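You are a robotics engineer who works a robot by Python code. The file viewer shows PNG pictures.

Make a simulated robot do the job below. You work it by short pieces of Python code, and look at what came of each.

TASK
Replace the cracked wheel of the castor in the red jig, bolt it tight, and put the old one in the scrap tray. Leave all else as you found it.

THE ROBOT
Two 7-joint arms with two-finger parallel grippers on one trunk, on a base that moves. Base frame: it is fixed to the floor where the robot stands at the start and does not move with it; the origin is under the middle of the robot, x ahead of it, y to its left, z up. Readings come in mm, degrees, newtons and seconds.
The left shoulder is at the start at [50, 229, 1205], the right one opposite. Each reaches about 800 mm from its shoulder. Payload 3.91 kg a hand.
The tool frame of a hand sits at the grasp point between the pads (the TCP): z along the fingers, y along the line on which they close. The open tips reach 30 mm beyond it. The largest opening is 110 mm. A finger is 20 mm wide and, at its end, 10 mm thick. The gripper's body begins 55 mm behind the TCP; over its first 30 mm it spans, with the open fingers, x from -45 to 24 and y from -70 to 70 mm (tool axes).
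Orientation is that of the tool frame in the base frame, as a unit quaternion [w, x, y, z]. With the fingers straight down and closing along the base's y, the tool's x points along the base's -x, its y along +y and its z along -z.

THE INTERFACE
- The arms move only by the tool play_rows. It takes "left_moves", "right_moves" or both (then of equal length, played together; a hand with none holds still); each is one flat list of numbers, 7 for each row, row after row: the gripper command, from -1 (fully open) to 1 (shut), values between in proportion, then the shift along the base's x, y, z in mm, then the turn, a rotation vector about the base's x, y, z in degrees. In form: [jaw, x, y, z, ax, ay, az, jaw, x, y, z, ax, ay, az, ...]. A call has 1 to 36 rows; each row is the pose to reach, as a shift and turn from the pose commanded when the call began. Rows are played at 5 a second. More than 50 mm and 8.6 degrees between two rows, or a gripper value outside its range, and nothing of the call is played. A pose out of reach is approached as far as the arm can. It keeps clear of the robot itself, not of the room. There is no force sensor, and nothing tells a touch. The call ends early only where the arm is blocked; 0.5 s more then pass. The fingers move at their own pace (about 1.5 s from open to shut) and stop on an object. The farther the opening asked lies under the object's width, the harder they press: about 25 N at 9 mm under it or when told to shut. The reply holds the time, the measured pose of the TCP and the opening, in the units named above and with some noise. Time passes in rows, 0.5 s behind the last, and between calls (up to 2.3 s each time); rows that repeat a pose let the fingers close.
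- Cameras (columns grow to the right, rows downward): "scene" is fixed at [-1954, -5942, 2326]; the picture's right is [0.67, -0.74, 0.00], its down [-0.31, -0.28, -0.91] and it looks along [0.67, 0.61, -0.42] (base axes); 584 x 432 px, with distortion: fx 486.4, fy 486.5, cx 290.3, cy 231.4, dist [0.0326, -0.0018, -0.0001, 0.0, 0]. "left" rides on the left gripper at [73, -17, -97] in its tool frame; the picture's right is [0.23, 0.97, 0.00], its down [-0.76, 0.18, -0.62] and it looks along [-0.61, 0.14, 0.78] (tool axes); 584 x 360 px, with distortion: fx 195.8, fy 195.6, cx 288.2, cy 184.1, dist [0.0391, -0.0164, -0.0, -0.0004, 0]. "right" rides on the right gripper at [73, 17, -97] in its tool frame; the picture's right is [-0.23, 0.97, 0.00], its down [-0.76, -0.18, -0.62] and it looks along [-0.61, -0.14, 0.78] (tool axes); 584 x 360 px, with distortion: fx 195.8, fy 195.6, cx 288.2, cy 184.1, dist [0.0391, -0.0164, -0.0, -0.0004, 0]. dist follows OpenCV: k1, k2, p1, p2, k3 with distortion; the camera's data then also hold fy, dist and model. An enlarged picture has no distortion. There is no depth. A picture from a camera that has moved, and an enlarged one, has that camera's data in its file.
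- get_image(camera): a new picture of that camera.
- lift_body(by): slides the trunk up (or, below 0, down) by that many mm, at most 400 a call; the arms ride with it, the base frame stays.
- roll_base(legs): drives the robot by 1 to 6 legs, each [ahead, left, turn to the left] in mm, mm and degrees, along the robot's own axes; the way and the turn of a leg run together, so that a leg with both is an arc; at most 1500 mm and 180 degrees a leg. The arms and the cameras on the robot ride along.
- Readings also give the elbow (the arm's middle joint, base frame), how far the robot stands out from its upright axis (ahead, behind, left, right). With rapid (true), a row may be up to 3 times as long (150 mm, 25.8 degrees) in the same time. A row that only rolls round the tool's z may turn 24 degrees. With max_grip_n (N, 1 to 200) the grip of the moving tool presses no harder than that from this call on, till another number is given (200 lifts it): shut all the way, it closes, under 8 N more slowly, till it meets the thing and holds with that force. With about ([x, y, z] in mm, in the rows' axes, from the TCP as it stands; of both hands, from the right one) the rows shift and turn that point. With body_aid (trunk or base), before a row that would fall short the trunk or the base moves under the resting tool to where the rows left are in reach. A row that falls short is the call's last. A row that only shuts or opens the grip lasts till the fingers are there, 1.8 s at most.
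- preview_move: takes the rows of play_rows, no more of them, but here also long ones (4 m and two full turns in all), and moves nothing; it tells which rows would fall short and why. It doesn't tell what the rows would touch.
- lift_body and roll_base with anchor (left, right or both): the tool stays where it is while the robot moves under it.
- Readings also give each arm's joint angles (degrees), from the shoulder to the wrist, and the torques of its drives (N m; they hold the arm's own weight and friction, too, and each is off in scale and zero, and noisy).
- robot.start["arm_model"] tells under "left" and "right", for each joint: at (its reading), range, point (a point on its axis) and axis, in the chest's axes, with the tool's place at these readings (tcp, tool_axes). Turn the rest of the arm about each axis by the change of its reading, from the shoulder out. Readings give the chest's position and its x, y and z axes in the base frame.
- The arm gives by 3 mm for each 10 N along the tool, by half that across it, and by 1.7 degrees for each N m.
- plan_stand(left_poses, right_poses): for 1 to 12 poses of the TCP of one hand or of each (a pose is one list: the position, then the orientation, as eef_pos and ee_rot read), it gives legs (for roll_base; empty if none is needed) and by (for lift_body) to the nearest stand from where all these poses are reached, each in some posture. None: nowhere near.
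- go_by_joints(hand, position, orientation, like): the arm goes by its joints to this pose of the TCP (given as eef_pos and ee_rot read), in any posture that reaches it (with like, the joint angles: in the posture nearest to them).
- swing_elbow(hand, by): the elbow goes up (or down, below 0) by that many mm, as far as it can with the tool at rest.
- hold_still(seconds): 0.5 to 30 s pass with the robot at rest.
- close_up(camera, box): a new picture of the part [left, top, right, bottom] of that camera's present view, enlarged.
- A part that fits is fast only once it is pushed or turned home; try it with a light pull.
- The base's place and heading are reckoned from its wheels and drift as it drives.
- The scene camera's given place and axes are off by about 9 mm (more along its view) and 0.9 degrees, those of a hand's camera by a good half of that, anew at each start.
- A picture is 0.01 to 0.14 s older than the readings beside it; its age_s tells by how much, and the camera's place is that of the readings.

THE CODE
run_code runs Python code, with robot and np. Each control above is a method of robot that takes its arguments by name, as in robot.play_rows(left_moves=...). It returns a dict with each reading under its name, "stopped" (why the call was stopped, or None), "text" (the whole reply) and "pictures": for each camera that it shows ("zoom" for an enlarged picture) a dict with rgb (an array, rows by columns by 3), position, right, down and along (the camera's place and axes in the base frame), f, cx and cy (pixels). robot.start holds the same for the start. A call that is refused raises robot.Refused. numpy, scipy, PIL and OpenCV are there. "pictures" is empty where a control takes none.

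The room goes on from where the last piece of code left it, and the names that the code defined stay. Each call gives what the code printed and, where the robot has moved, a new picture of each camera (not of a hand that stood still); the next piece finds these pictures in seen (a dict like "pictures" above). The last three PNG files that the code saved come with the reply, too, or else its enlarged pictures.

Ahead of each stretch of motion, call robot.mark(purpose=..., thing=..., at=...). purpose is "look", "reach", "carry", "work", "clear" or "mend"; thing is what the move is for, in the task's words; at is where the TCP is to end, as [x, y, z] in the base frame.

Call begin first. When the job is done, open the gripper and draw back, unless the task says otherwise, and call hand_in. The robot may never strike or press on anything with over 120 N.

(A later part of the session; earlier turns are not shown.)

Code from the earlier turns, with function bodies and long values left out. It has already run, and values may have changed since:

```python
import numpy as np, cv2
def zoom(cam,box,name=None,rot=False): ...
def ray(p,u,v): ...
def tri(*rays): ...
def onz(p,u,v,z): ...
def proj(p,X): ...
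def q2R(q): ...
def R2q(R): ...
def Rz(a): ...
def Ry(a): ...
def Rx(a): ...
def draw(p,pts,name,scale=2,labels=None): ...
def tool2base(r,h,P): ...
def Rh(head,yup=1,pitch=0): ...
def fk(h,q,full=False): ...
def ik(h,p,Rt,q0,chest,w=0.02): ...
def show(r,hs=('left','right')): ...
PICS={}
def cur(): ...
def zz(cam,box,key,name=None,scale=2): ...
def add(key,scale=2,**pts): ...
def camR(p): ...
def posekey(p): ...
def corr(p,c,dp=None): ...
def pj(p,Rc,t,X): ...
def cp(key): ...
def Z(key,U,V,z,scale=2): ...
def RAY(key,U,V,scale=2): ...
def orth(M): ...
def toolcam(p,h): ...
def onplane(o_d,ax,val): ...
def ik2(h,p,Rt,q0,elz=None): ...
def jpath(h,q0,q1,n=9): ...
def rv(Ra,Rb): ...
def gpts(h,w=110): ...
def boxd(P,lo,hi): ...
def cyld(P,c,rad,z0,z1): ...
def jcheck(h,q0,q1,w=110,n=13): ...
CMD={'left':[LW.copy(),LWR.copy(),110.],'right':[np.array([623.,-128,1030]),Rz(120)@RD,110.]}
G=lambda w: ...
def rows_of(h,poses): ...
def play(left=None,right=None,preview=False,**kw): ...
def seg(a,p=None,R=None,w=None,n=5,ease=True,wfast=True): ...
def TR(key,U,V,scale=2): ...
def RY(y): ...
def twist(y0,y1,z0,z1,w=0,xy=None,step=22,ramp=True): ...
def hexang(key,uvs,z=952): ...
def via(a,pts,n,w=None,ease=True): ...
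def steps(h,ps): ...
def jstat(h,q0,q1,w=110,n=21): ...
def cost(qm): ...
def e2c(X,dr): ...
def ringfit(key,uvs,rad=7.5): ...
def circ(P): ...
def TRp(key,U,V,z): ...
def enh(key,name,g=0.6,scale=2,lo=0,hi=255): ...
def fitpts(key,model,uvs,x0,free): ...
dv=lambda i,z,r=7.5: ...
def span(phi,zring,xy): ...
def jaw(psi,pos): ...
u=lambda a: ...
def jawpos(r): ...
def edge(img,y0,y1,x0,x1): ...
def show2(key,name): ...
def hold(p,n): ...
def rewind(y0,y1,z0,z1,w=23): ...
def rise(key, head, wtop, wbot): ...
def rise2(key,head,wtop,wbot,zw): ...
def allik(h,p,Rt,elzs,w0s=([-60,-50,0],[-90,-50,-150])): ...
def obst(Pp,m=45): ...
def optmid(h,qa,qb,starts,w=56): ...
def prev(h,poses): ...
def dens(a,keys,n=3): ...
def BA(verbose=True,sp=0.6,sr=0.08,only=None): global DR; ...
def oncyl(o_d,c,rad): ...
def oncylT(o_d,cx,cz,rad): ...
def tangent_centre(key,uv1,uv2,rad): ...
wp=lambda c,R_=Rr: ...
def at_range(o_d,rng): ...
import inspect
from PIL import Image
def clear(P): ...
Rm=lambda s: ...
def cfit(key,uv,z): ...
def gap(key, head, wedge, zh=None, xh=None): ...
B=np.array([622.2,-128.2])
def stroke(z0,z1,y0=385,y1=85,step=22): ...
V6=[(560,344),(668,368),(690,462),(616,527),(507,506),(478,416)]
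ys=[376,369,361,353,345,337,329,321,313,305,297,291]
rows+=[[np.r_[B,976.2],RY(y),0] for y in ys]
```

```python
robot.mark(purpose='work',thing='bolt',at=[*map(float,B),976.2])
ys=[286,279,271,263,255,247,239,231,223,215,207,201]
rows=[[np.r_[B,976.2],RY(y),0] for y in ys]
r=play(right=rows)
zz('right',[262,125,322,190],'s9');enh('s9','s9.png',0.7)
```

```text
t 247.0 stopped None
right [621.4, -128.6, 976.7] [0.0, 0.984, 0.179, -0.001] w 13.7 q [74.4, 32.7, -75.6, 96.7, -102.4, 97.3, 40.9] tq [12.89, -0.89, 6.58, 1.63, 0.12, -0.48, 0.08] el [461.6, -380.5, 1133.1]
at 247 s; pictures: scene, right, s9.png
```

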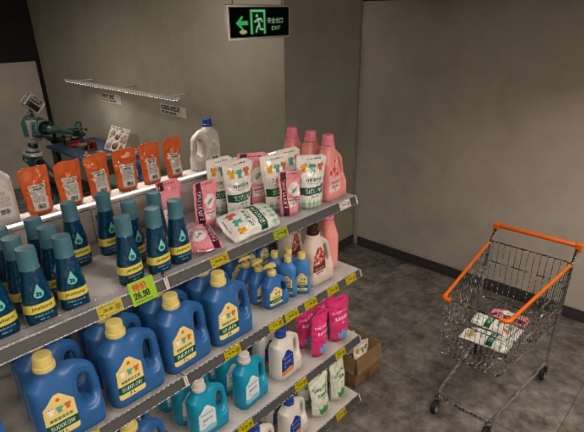

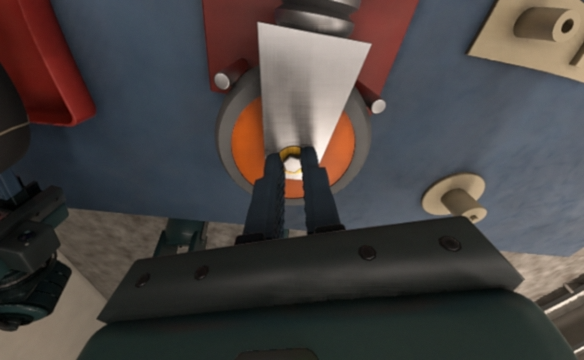

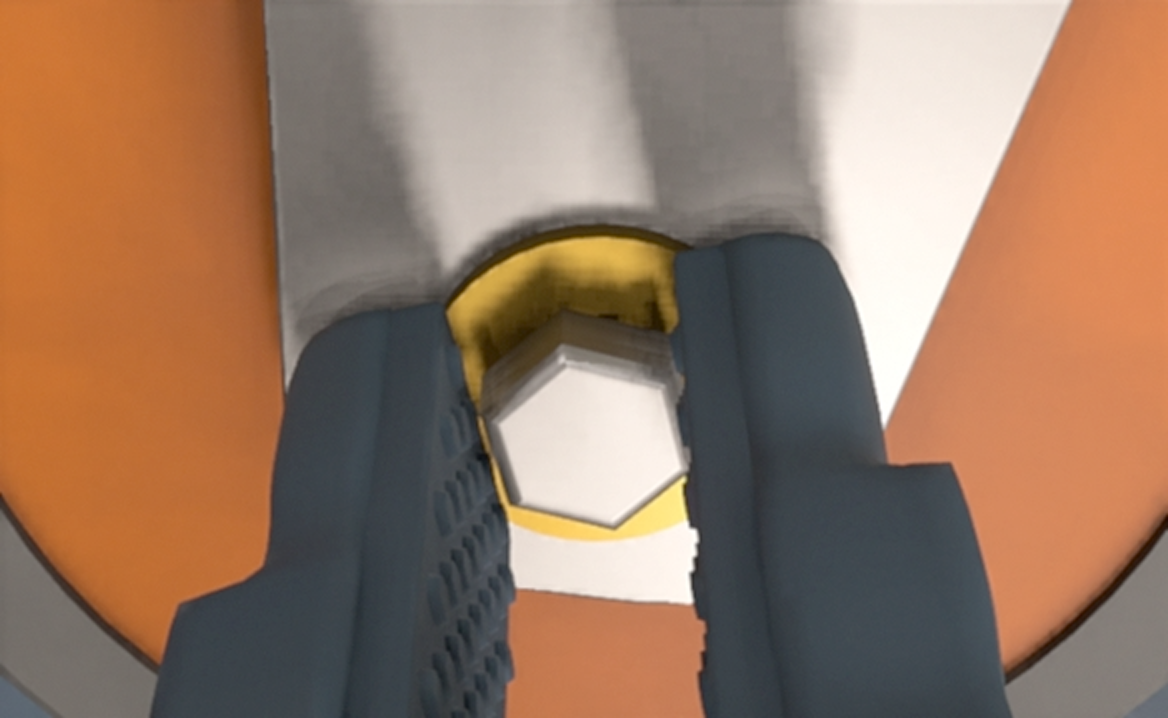

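```python
robot.mark(purpose='work',thing='bolt',at=[*map(float,B),976.2])
ys=np.array([286,279,271,263,255,247,239,231,223,215,207,201])-90
rows=[[np.r_[B,976.2],RY(y),0] for y in ys]
r=play(right=rows)
zz('right',[262,125,322,190],'s10');enh('s10','s10.png',0.7)
```

```text
t 249.7 stopped None
right [621.3, -128.7, 976.7] [0.0, 0.824, -0.567, 0.0] w 13.7 q [71.2, 32.0, -70.8, 96.9, -104.9, 100.5, 129.9] tq [12.63, 0.36, 6.09, 1.39, 0.0, 0.05, 0.16] el [459.7, -380.0, 1118.6]
at 250 s; pictures: scene, right, s10.png
```

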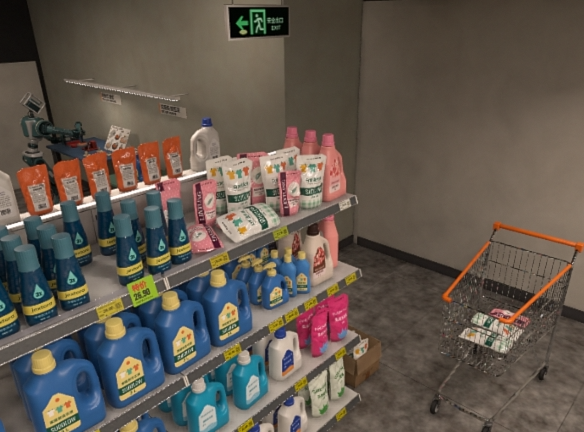

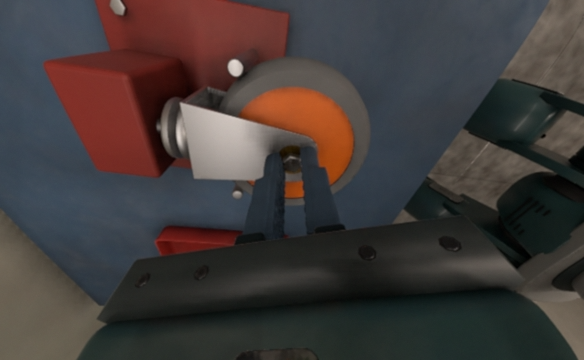

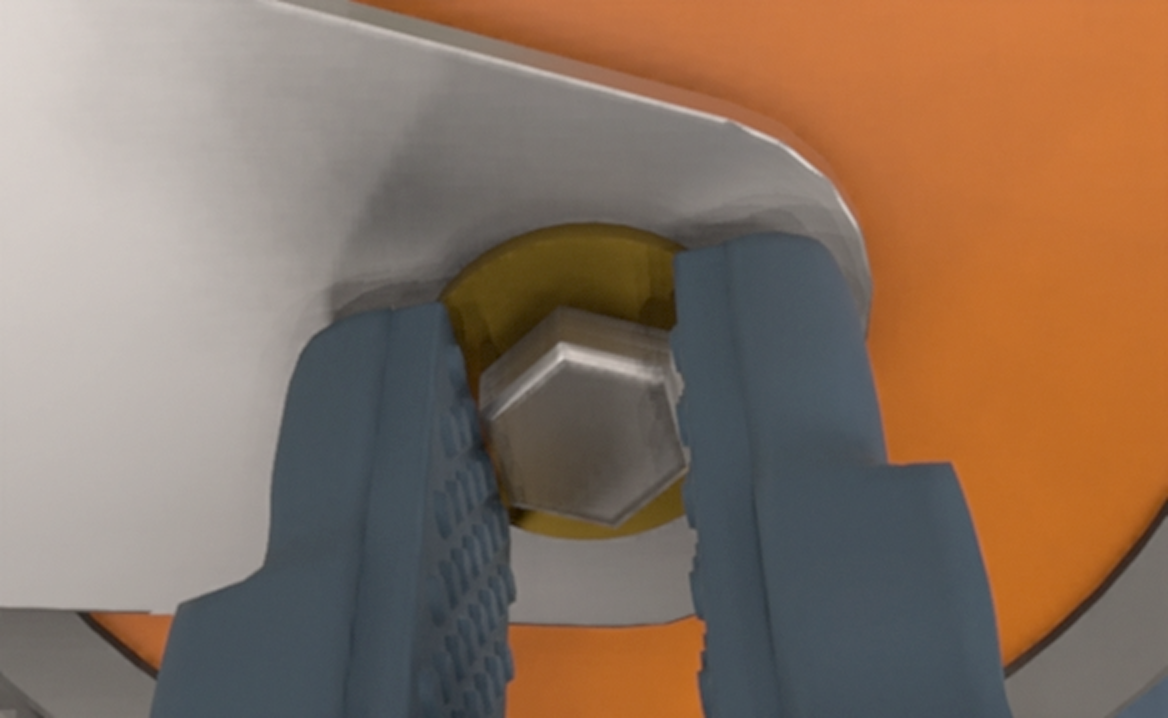

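```python
robot.mark(purpose='work',thing='bolt',at=[*map(float,B),976.2])
rows=[[np.r_[B,976.2],RY(y),0] for y in np.linspace(106,76,7)]
r=play(right=rows)
zz('right',[262,125,322,190],'s11');enh('s11','s11.png',0.7)
```

```text
t 251.4 stopped None
right [621.4, -128.1, 976.7] [0.0, -0.616, 0.788, 0.0] w 13.7 q [69.2, 31.3, -68.0, 96.8, -106.7, 102.4, 164.3] tq [12.64, 0.32, 5.75, 1.76, -0.04, 0.09, 0.11] el [460.6, -374.4, 1107.4]
at 251 s; pictures: scene, right, s11.png
```

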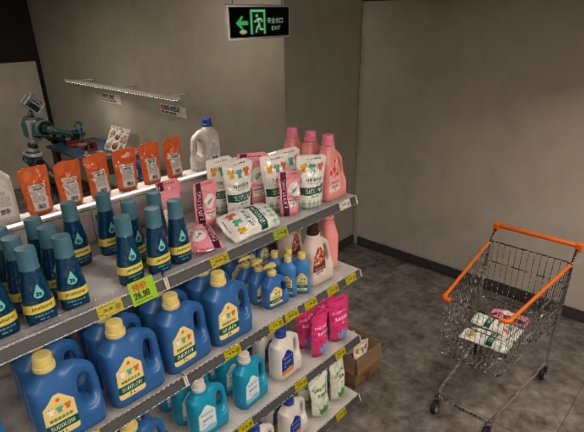

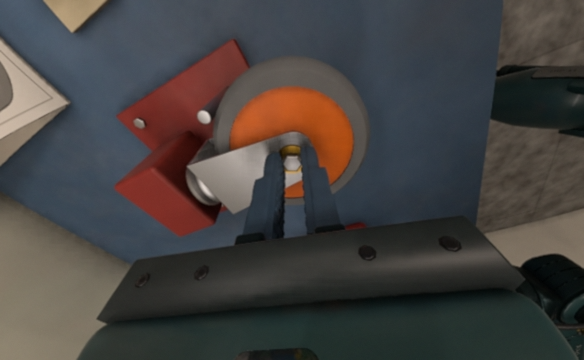

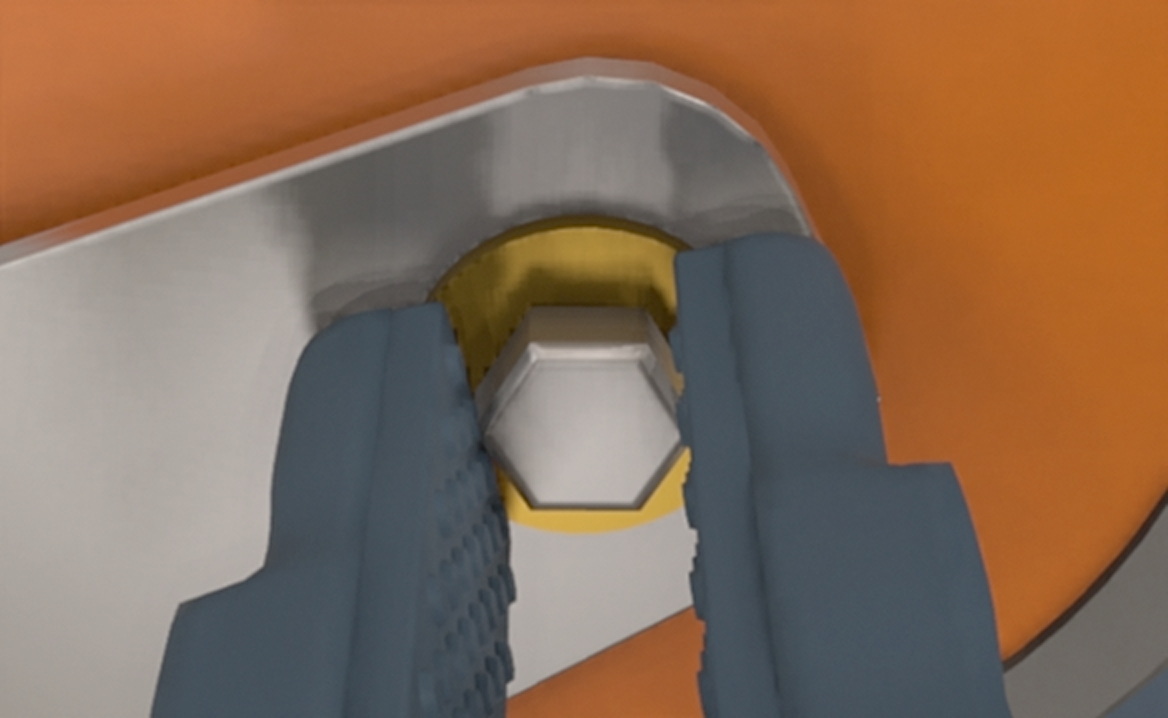

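```python
V11=[(529,346),(648,346),(690,432),(641,511),(532,511),(480,433)]
print(rise2('s11',(587,431),(585,226),(585,533),30.1),hexang('s11',V11,952))
V10=[(560,345),(668,366),(692,463),(617,527),(508,507),(480,417)]
print(hexang('s10',V10,952))
zz('right',[272,140,314,180],'s12');enh('s12','s12.png',0.7)
print([k for k in PICS])
```

```text
(array([ 0.6, -0.1, 30.1]), np.float64(5.46)) (array([ 621.5, -128.8,  952. ]), np.float64(-26.4), array([7.5, 7.5, 6.8, 7.4, 7.3, 7. ]))
(array([ 623.1, -128.4,  952. ]), np.float64(-5.8), array([7.2, 7.5, 7.2, 7.3, 7.6, 7.2]))
['L1jig', 'L1bolt', 'R1jig', 'R1new', 'L1stand', 'L1card', 'L1fa', 'L1tray', 'L1fb', 'zr', 'zr2', 'zl', 'zl2', 'S1', 'R2jig', 'R2bolt', 'L2jig', 'L2bolt', 'L2fing', 'L2new', 'R3bolt', 'L3bolt', 'R4bolt', 'L4bolt', 'R4b', 'R5bolt', 'L5bolt', 'S2', 'L6jig', 'R6jig', 'R6stand', 'L7ring', 'L7sp', 'L7open', 'za', 'L8sp', 'L8tip', 'L8ring', 'L9ring', 'L10ring', 'R10', 'L11ring', 'R11', 'R11b', 'R12', 'S3', 'L13ring', 'R13', 'R14', 'L14', 'R15', 'L15ring', 'R15b', 'S4', 'R16', 'R16b', 'S5', 'R17', 'S6', 'R18', 'L18ring', 'L18jig', 'R19', 'L19ring', 'R20', 'L20ring', 'Rcard', 'Rfar', 'R21', 'L21ring', 'R22', 'L22ring', 'R23', 'L23ring', 'R24', 'L24ring', 'R25', 'R26', 'L26sp', 'L27', 'R27', 'R28', 'R29', 'R30', 'R31', 'R32a', 'R32', 'R33', 'R33b', 'R33s', 'R34', 'R34w', 'R35', 'R36', 'R37new', 'R37h', 'L38', 'L39', 'L39b', 'L40', 'L41', 'L42', 'S42', 'R43', 'R44', 'R45', 'R46', 'S46', 'R46b', 'R46c', 'R47', 'R48', 'R48b', 'n0', 'n1', 'h0', 'h1', 'b0', 'card', 'b1', 'i0', 'i1', 'i2', 'i3', 'i4', 'i5', 's1', 's2', 's3', 's4', 's5', 's6', 's7', 's8', 's9', 's10', 's11', 's12']
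at 251 s; pictures: s12.png
```

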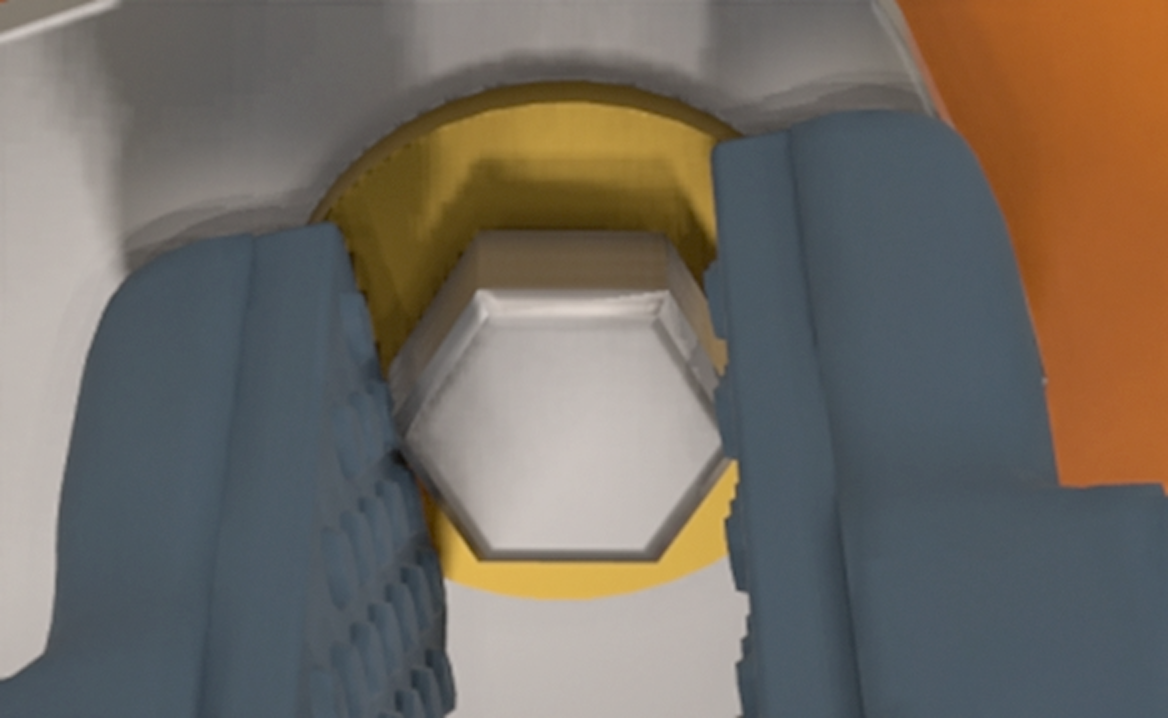

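```python
robot.mark(purpose='work',thing='bolt',at=[*map(float,B),976.1])
y0=153.6
rows=rewind(76,y0,976.8,976.4)+[[np.r_[B,976.1],RY(y0),0]]
rows+=[[np.r_[B,976.1],RY(y0-d),0] for d in (2,5,8,11,14,17,20,23,26)]
r=play(right=rows)
zz('right',[262,125,322,190],'s13');enh('s13','s13.png',0.7)
```

```text
t 257.1 stopped None
right [621.3, -128.7, 976.7] [0.0, 0.898, -0.439, 0.001] w 13.7 q [71.8, 32.2, -71.7, 96.9, -104.5, 99.9, 113.1] tq [11.58, 0.61, 5.04, 0.96, -0.02, 0.15, 0.15] el [458.6, -377.2, 1120.7]
at 257 s; pictures: scene, right, s13.png
```

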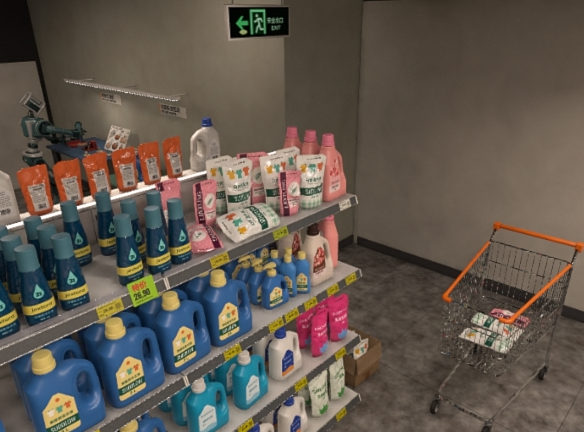

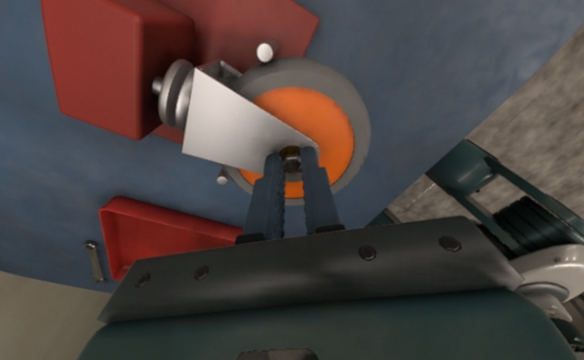

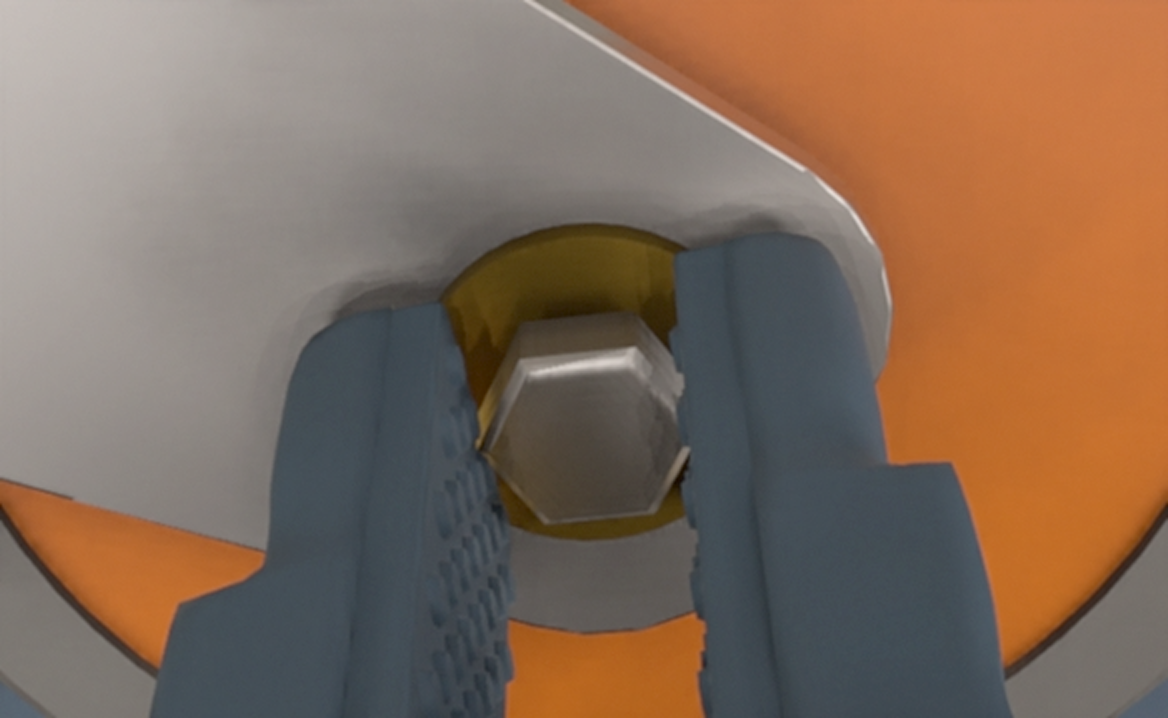

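```python
V13=[(520,359),(637,347),(695,425),(654,515),(545,525),(481,450)]
print(rise2('s13',(588,437),(585,233),(588,540),30.1),hexang('s13',V13,952))
# compare with the original tight state seen between the same fingers
for k in ('R4bolt','R4b','R5bolt','R26','R27','R28'):
    p=PICS[k];print(k,p['position'],round(p['f']))
ims=[cv2.resize(PICS[k]['rgb'],(584,360)) for k in ('R4b','R5bolt','R26','R27')]
Image.fromarray(np.vstack([np.hstack(ims[:2]),np.hstack(ims[2:])])).save('old.png')
zz('left',[150,100,450,290],'l1','l1.png')
```

```text
(array([ 0.1, -0.1, 30.1]), np.float64(5.32)) (array([ 622. , -128.8,  952. ]), np.float64(-27.7), array([7.4, 7.5, 7. , 7.5, 7.4, 7.1]))
R4bolt [ 695.  -105.7 1073.5] 1084
R4b [ 695.  -105.7 1073.5] 2514
R5bolt [ 654.2  -59.6 1074. ] 1084
R26 [ 569.4 -181.1 1074.8] 1084
R27 [ 568.9 -178.9 1077. ] 940
R28 [ 569.3 -180.5 1077.2] 940
at 257 s; pictures: old.png, l1.png
```

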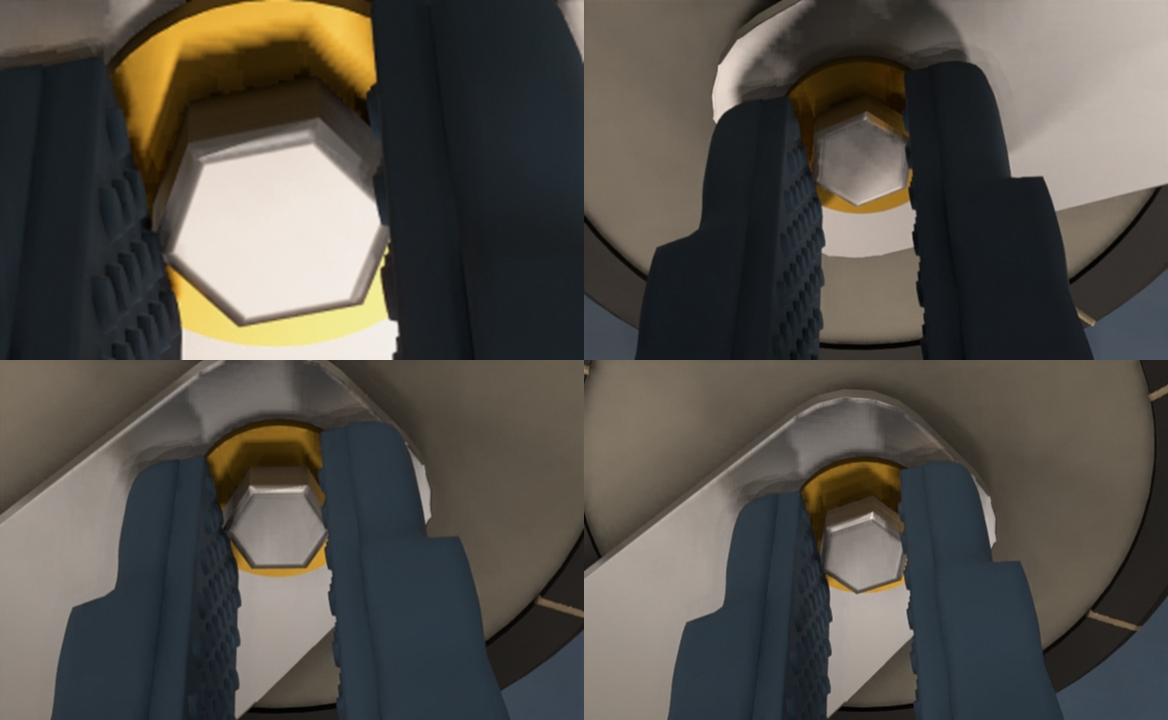

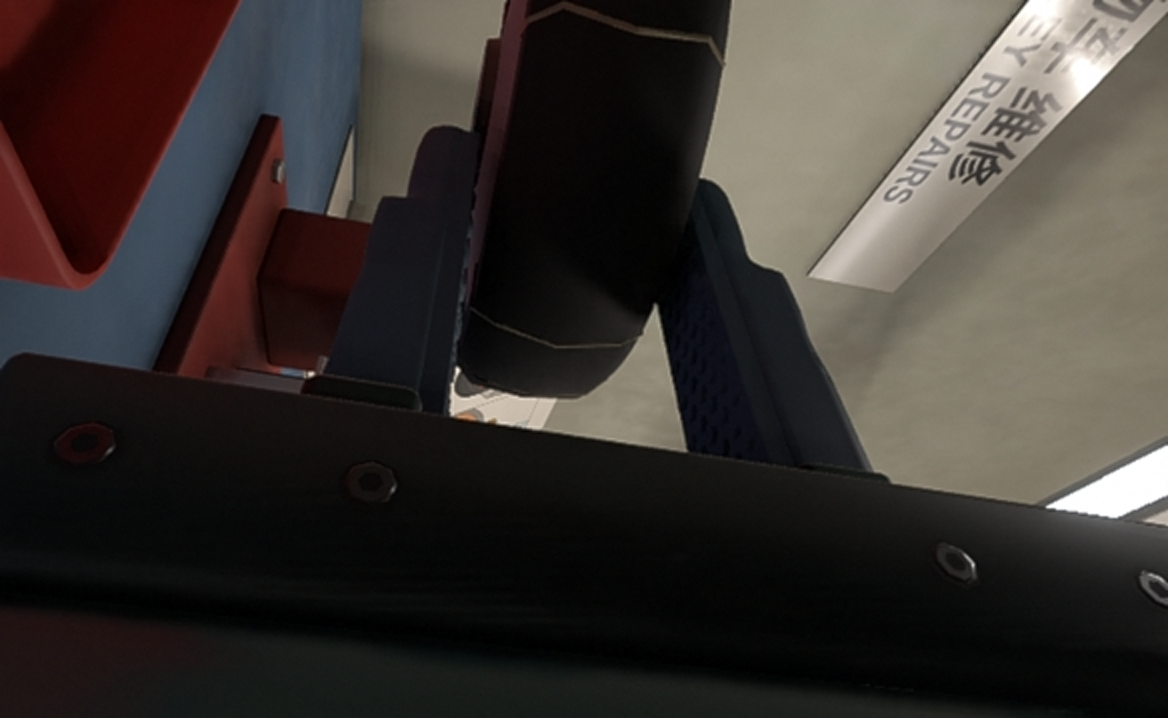

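```python
def edge_line(key,p0,p1):
    im=cv2.resize(PICS[key]['rgb'],None,fx=2,fy=2,interpolation=cv2.INTER_CUBIC).astype(float)[:,:,2]
    pts=[]
    for s in np.linspace(0.08,0.92,30):
        x=int(p0[0]+(p1[0]-p0[0])*s);y=int(p0[1]+(p1[1]-p0[1])*s)
        col=im[y-10:y+11,x-1:x+2].mean(1);g=np.diff(col);k=int(np.argmax(g));w=np.maximum(g[max(k-2,0):k+3],0)
        pts.append((x,y-10+0.5+(np.arange(max(k-2,0),max(k-2,0)+len(w))*w).sum()/w.sum()))
    return pts
D={'s1':(315,[(568,377),(611,563)],(0,192),(560,90),33.0),'s2':(615,[(568,374),(610,559)],(0,194),(560,92),32.3),'s3':(915,[(565,358),(609,546)],(0,184),(560,87),32),
's4':(1215,[(565,353),(612,541)],(0,190),(560,90),32),'s7':(1518,[(559,343),(615,527)],(0,237),(520,92),32),'s11':(1806,[(529,346),(648,346),(532,511),(641,511)],(0,266),(520,92),32)}
# distance hole-centre -> that edge, from the straight-down picture
e=np.array([Z('h0',*v,944.5)[:2] for v in [(990,714),(1166,651)]]);t=(e[1]-e[0])/np.linalg.norm(e[1]-e[0]);d0=abs(np.cross(t,np.array([622.8,-128.4])-e[0]));print('d0',d0,t)
for k,(ang,hv,p0,p1,zp) in D.items():
    P=np.array([TRp(k,*v,zp)[:2] for v in edge_line(k,p0,p1)]);c=P.mean(0);tt=np.linalg.svd(P-c)[2][0]
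    zs=np.arange(15,32,0.01)
    ds=[abs(np.cross(tt,np.mean([TRp(k,*v,z)[:2] for v in hv],0)-c))-d0 for z in zs]
    zh=zs[int(np.argmin(np.abs(ds)))];print(k,ang,'head above plate',round(zp-zh,2),np.mean([TRp(k,*v,zh)[:2] for v in hv],0).round(2))
```

```text
d0 21.349078461385 [ 0.99513426 -0.09852815]
s1 315 head above plate 11.22 [-0.78 -0.13]
s2 615 head above plate 10.34 [-0.62 -0.13]
s3 915 head above plate 9.17 [-0.07 -0.13]
s4 1215 head above plate 8.11 [-0.39 -0.08]
s7 1518 head above plate 7.09 [-0.09 -0.1 ]
s11 1806 head above plate 6.25 [-0.08 -0.11]
at 257 s; pictures: none, as the robot has not moved
```

```python
a=CMD['right']
robot.mark(purpose='work',thing='bolt',at=[*map(float,B),980.])
r=play(right=[[np.r_[B,z],a[1],0] for z in (977.5,979,980)])
zz('right',[262,125,322,190],'s14');enh('s14','s14.png',0.7)
```

```text
t 257.9 stopped None
right [621.4, -128.7, 976.7] [0.001, 0.898, -0.441, 0.0] w 13.7 q [71.9, 32.1, -71.7, 96.9, -104.4, 100.0, 113.3] tq [16.67, -0.31, 7.9, 1.4, -0.1, -0.13, -0.03] el [458.6, -377.2, 1120.7]
at 258 s; pictures: scene, s14.png
```

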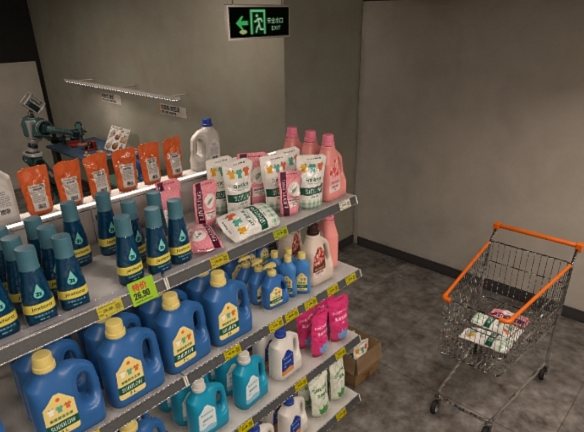

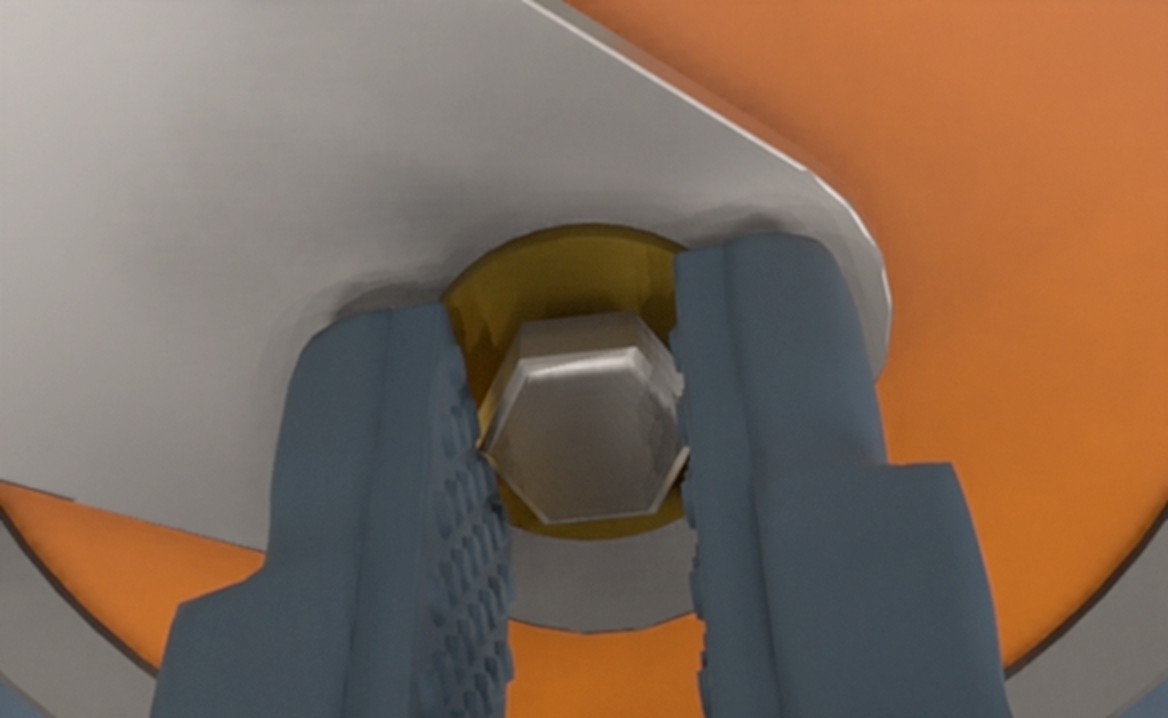

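```python
a=CMD['right']
e=np.array([585,-190,1085.])
rows=hold([np.r_[B,978.],a[1],40],1)+via([np.r_[B,978.],a[1],40],[((*B,1005),a[1],0.3),(e,RY(160),1)],9,w=70)
print(steps('right',rows))
t=play(right=rows,preview=True)
assert 'every row' in t
robot.mark(purpose='clear',thing='bolt',at=[float(v) for v in e])
r=play(right=rows)
zz('right',[0,0,584,360],'f0','f0.png')
```

```text
(np.float64(21.6), np.float64(7.3))
every row is in reach
t 260.4 stopped None
right [583.7, -189.9, 1084.5] [-0.002, 0.985, -0.171, 0.0] w 70.2 q [89.1, 45.9, -75.2, 107.6, -86.1, 103.5, 81.9] tq [12.08, -0.22, 5.8, -0.56, 0.04, 0.16, 0.09] el [428.9, -439.4, 1203.4]
at 260 s; pictures: scene, right, f0.png
```

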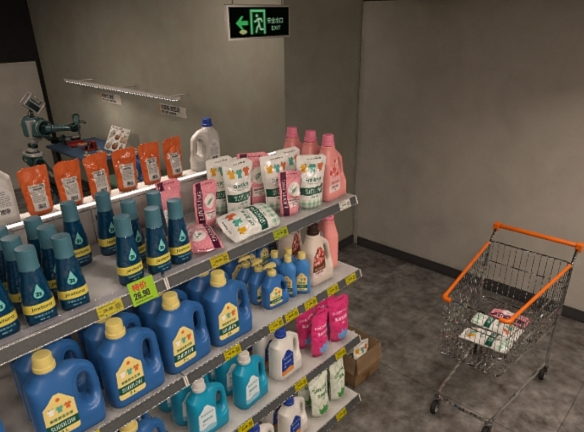

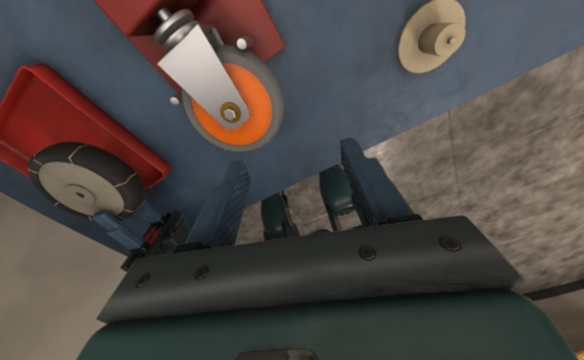

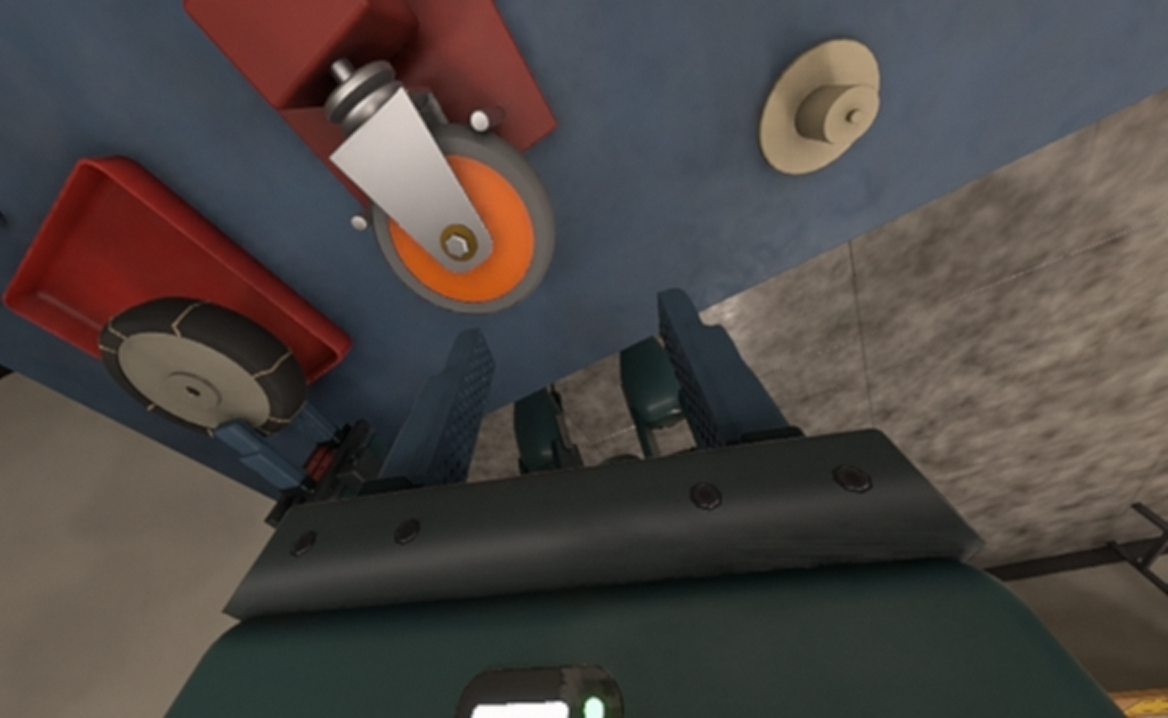

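```python
for v in [(80,160),(3,298),(351,345)]: print(Z('f0',*v,882).round(0))
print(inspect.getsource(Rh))
a=CMD['left'];Rt=Rh(0,1,27);g=np.array([677,190,926.])
rowsL=via(a,[((640,168,972),Rh(-5,1,13),0.45),((670,188,950),Rh(0,1,25),0.78),(g,Rt,1)],14,w=0)
print(steps('left',rowsL))
th=np.radians(np.arange(0,360,10));WP=np.array([[62.5*np.sin(t),y,60+62.5*np.cos(t)] for t in th for y in (-16,16)])
def rimd(P):
    return min(boxd(P,b0,b1) for b0,b1 in [([588,80,850],[596,305,882]),([795,80,850],[804,305,882]),([588,80,850],[804,89,882]),([588,296,850],[804,305,882])])
for p,R,w in rowsL:
    Wp=p+WP@R.T;G=p+gpts('left',38)@R.T
    print(p.round(0),'wheel minz',Wp[:,2].min().round(1),'rim',round(rimd(Wp),1),'hand minz',G[:,2].min().round(0),'rim',round(rimd(G),1))
play(left=rowsL,preview=True)
```

```text
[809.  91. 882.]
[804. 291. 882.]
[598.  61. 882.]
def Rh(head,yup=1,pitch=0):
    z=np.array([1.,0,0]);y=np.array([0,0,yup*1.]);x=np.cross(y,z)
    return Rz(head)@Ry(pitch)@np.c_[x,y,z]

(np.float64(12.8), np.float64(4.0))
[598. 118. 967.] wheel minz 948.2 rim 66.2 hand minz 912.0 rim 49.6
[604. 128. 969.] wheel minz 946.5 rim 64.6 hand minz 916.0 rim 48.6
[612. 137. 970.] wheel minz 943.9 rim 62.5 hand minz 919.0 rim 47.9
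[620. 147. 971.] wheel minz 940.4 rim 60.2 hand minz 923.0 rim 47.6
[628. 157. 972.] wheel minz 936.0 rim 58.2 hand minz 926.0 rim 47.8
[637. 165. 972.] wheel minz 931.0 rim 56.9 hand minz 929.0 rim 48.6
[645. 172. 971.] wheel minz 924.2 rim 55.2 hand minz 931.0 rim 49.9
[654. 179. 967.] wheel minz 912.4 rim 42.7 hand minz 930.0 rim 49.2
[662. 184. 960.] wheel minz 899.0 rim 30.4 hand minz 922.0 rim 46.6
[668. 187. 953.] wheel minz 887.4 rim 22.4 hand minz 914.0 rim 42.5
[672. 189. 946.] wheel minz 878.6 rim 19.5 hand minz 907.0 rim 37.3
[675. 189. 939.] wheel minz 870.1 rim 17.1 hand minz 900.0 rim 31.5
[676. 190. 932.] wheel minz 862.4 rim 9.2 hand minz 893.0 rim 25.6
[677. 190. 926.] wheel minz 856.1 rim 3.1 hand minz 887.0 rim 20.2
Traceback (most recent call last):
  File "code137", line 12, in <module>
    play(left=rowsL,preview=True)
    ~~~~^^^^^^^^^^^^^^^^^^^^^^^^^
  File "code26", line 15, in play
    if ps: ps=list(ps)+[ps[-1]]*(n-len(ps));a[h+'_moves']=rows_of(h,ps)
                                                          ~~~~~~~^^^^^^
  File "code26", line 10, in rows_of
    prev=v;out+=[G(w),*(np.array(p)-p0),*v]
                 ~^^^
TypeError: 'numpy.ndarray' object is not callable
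at 260 s; pictures: none, as the robot has not moved
```

```python
import linecache
src=''.join(linecache.getlines('code26'));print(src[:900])
G=lambda w: float(np.clip(1-2*w/110,-1,1))
print(G(0),G(110),G(54))
zz('right',[0,55,190,225],'f1','f1.png')
play(left=rowsL,preview=True)
```

```text
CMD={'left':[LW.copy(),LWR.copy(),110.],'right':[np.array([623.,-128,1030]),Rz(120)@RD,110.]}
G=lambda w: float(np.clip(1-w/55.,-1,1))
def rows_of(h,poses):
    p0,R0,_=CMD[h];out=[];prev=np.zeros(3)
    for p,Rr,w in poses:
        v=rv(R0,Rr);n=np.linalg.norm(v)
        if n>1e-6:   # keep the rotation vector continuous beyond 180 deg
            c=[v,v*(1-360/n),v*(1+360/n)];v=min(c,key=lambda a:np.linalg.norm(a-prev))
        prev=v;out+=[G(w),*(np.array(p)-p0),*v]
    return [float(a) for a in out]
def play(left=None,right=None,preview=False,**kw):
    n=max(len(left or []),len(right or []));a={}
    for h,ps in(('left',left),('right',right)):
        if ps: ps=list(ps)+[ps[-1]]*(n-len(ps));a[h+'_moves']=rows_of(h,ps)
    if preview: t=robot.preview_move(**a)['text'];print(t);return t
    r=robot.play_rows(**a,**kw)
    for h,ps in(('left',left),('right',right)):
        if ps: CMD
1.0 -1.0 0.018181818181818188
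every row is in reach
at 260 s; pictures: scene, f1.png
```

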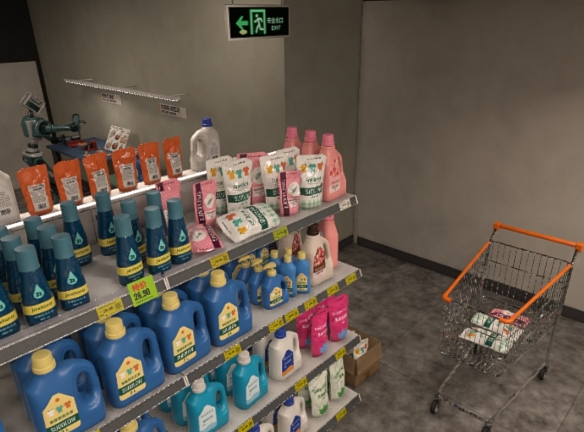

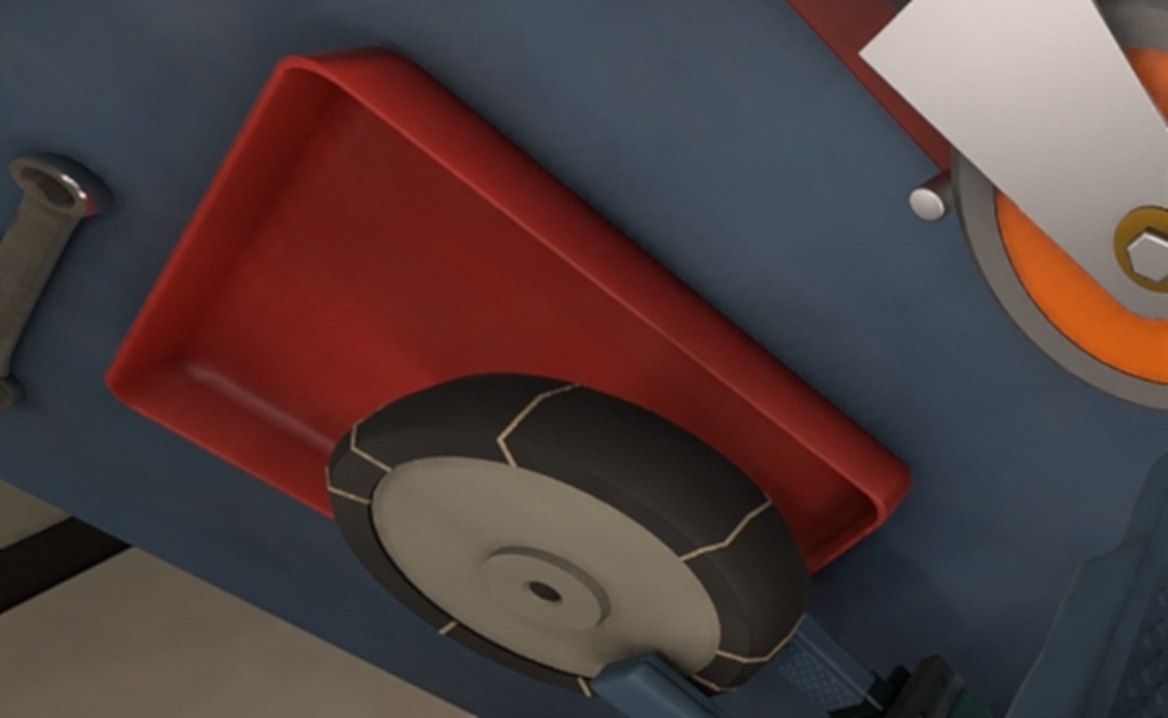

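```python
print([Z('f1',*v,882).round(0) for v in [(285,62),(107,380),(882,518)]],'hub',Z('f1',545,592,984.5).round(1))
robot.mark(purpose='carry',thing='cracked wheel',at=[677.,190.,926.])
r=play(left=rowsL)
zz('right',[0,55,190,225],'f2','f2.png')
zz('left',[100,0,500,260],'f3');enh('f3','f3.png',0.6)
```

```text
[array([808.,  92., 882.]), array([804., 294., 882.]), array([592.,  87., 882.])] hub [651.6  95.4 984.5]
t 263.6 stopped None
left [675.6, 189.2, 925.9] [0.37, 0.602, 0.603, 0.371] w 37.4 q [60.1, 49.9, -91.8, 114.9, -4.9, -65.2, 3.3] tq [12.91, 1.09, 6.35, 2.55, -1.36, -0.12, -0.01] el [385.3, 452.9, 1089.5]
at 264 s; pictures: scene, left, f2.png, f3.png
```

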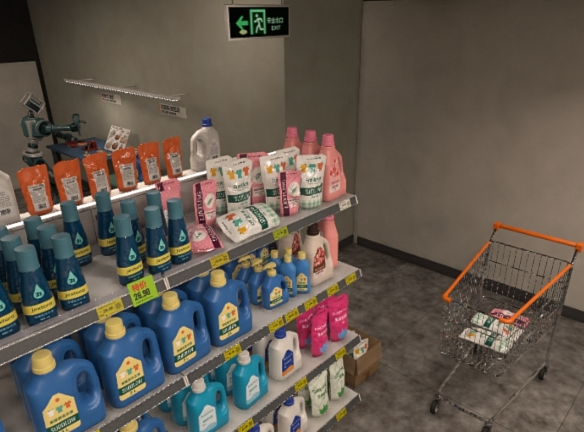

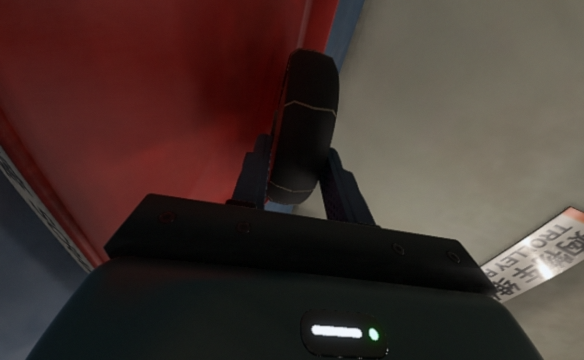

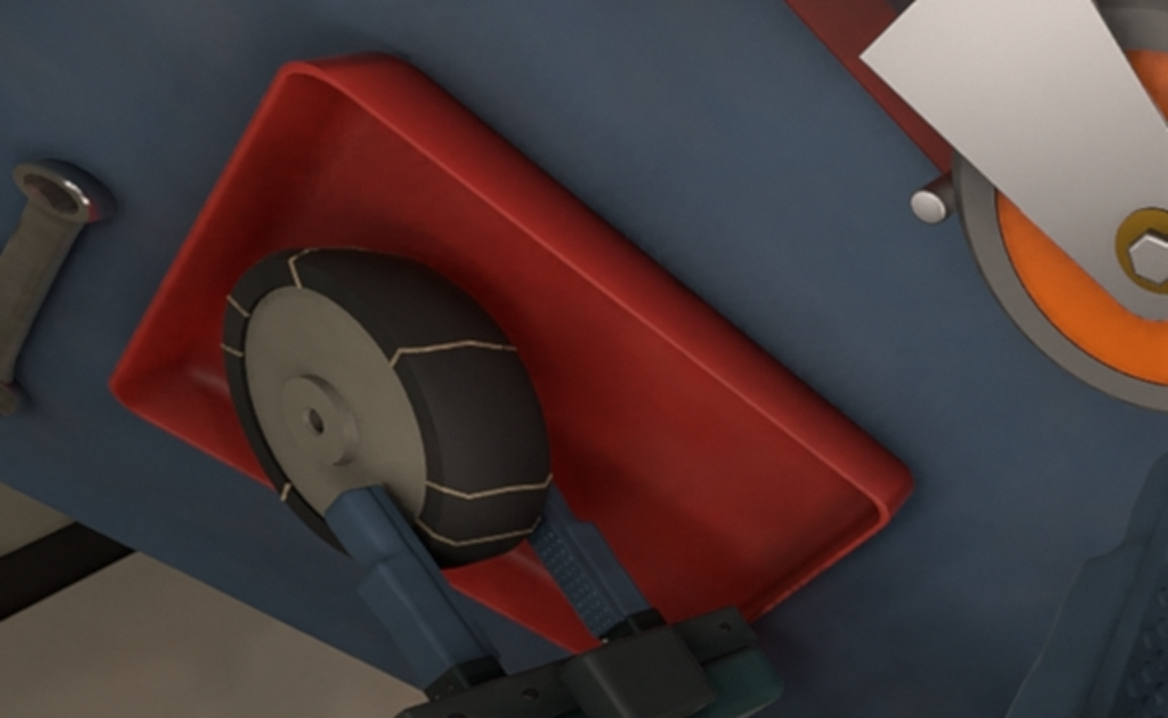

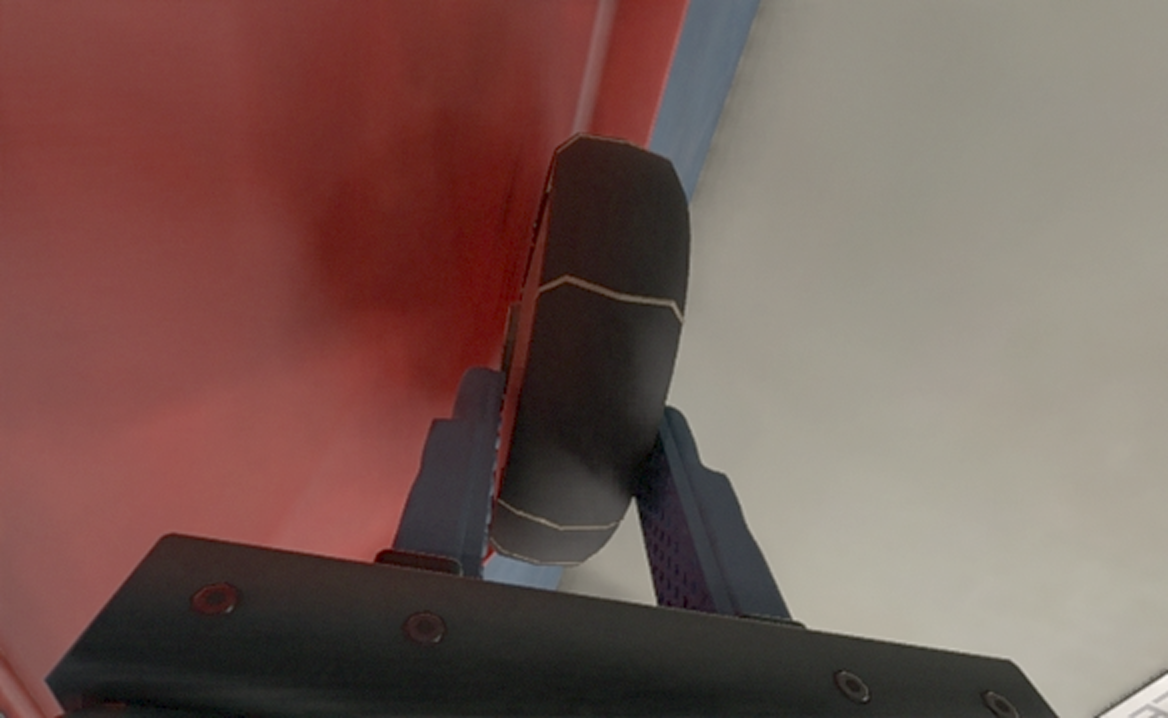

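```python
a=CMD['left'];tc=np.array([0,-60,30.])
tip0=a[0]+a[1]@tc;print(tip0)
rowsO=[[a[0]-[0,0,min(i,1)*0.0],a[1],w] for i,w in enumerate((50,62,75,88,100))]
rowsS=[]
for s in (0.15,0.36,0.58,0.8,1):
    R=Rh(0,1,27+14*s);tip=tip0+np.array([-36*s,0,1.5*s]);rowsS.append([tip-R@tc,R,100])
eL=np.array([600,205,1050.])
rowsU=via(rowsS[-1],[(rowsS[-1][0]+[-18,0,36],Rh(0,1,44),0.4),(eL,Rh(0,1,45),1)],8,w=100)
allr=rowsO+rowsS+rowsU
for p,R,w in allr:
    Gp=p+gpts('left',w)@R.T;print(p.round(0),w,'minz',Gp[:,2].min().round(1),'rim',round(rimd(Gp),1))
print(steps('left',allr))
t=play(left=allr,preview=True)
assert 'every row' in t and min(rimd(p+gpts('left',w)@R.T) for p,R,w in allr)>3 and min((p+gpts('left',w)@R.T)[:,2].min() for p,R,w in allr)>855
robot.mark(purpose='clear',thing='cracked wheel',at=[float(v) for v in eL])
r=play(left=allr)
zz('right',[0,30,300,225],'f4','f4.png')
```

```text
[676.49076574 190.         858.91989356]
[677. 190. 926.] 50 minz 881.2 rim 20.2
[677. 190. 926.] 62 minz 875.8 rim 20.2
[677. 190. 926.] 75 minz 870.1 rim 20.2
[677. 190. 926.] 88 minz 864.3 rim 15.2
[677. 190. 926.] 100 minz 858.9 rim 9.4
[674. 190. 926.] 100 minz 859.1 rim 12.4
[670. 190. 926.] 100 minz 859.5 rim 16.6
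[666. 190. 926.] 100 minz 859.8 rim 21.8
[661. 190. 926.] 100 minz 860.1 rim 25.0
[657. 190. 925.] 100 minz 860.4 rim 18.6
[654. 190. 932.] 100 minz 867.4 rim 14.3
[648. 190. 942.] 100 minz 878.0 rim 15.2
[642. 190. 956.] 100 minz 892.1 rim 27.3
[634. 191. 973.] 100 minz 909.2 rim 32.2
[625. 193. 993.] 100 minz 929.0 rim 47.7
[ 616.  197. 1014.] 100 minz 950.0 rim 68.0
[ 607.  201. 1034.] 100 minz 970.0 rim 88.0
[ 600.  205. 1050.] 100 minz 986.4 rim 104.8
(np.float64(23.2), np.float64(3.1))
every row is in reach
t 268.8 stopped None
left [600.9, 203.8, 1049.4] [0.272, 0.652, 0.654, 0.272] w 100.4 q [78.2, 60.5, -81.5, 135.7, 40.8, -81.1, -12.9] tq [9.75, 0.67, 4.57, 0.18, -0.87, 0.21, 0.02] el [366.6, 487.3, 1168.5]
at 269 s; pictures: scene, left, f4.png
```

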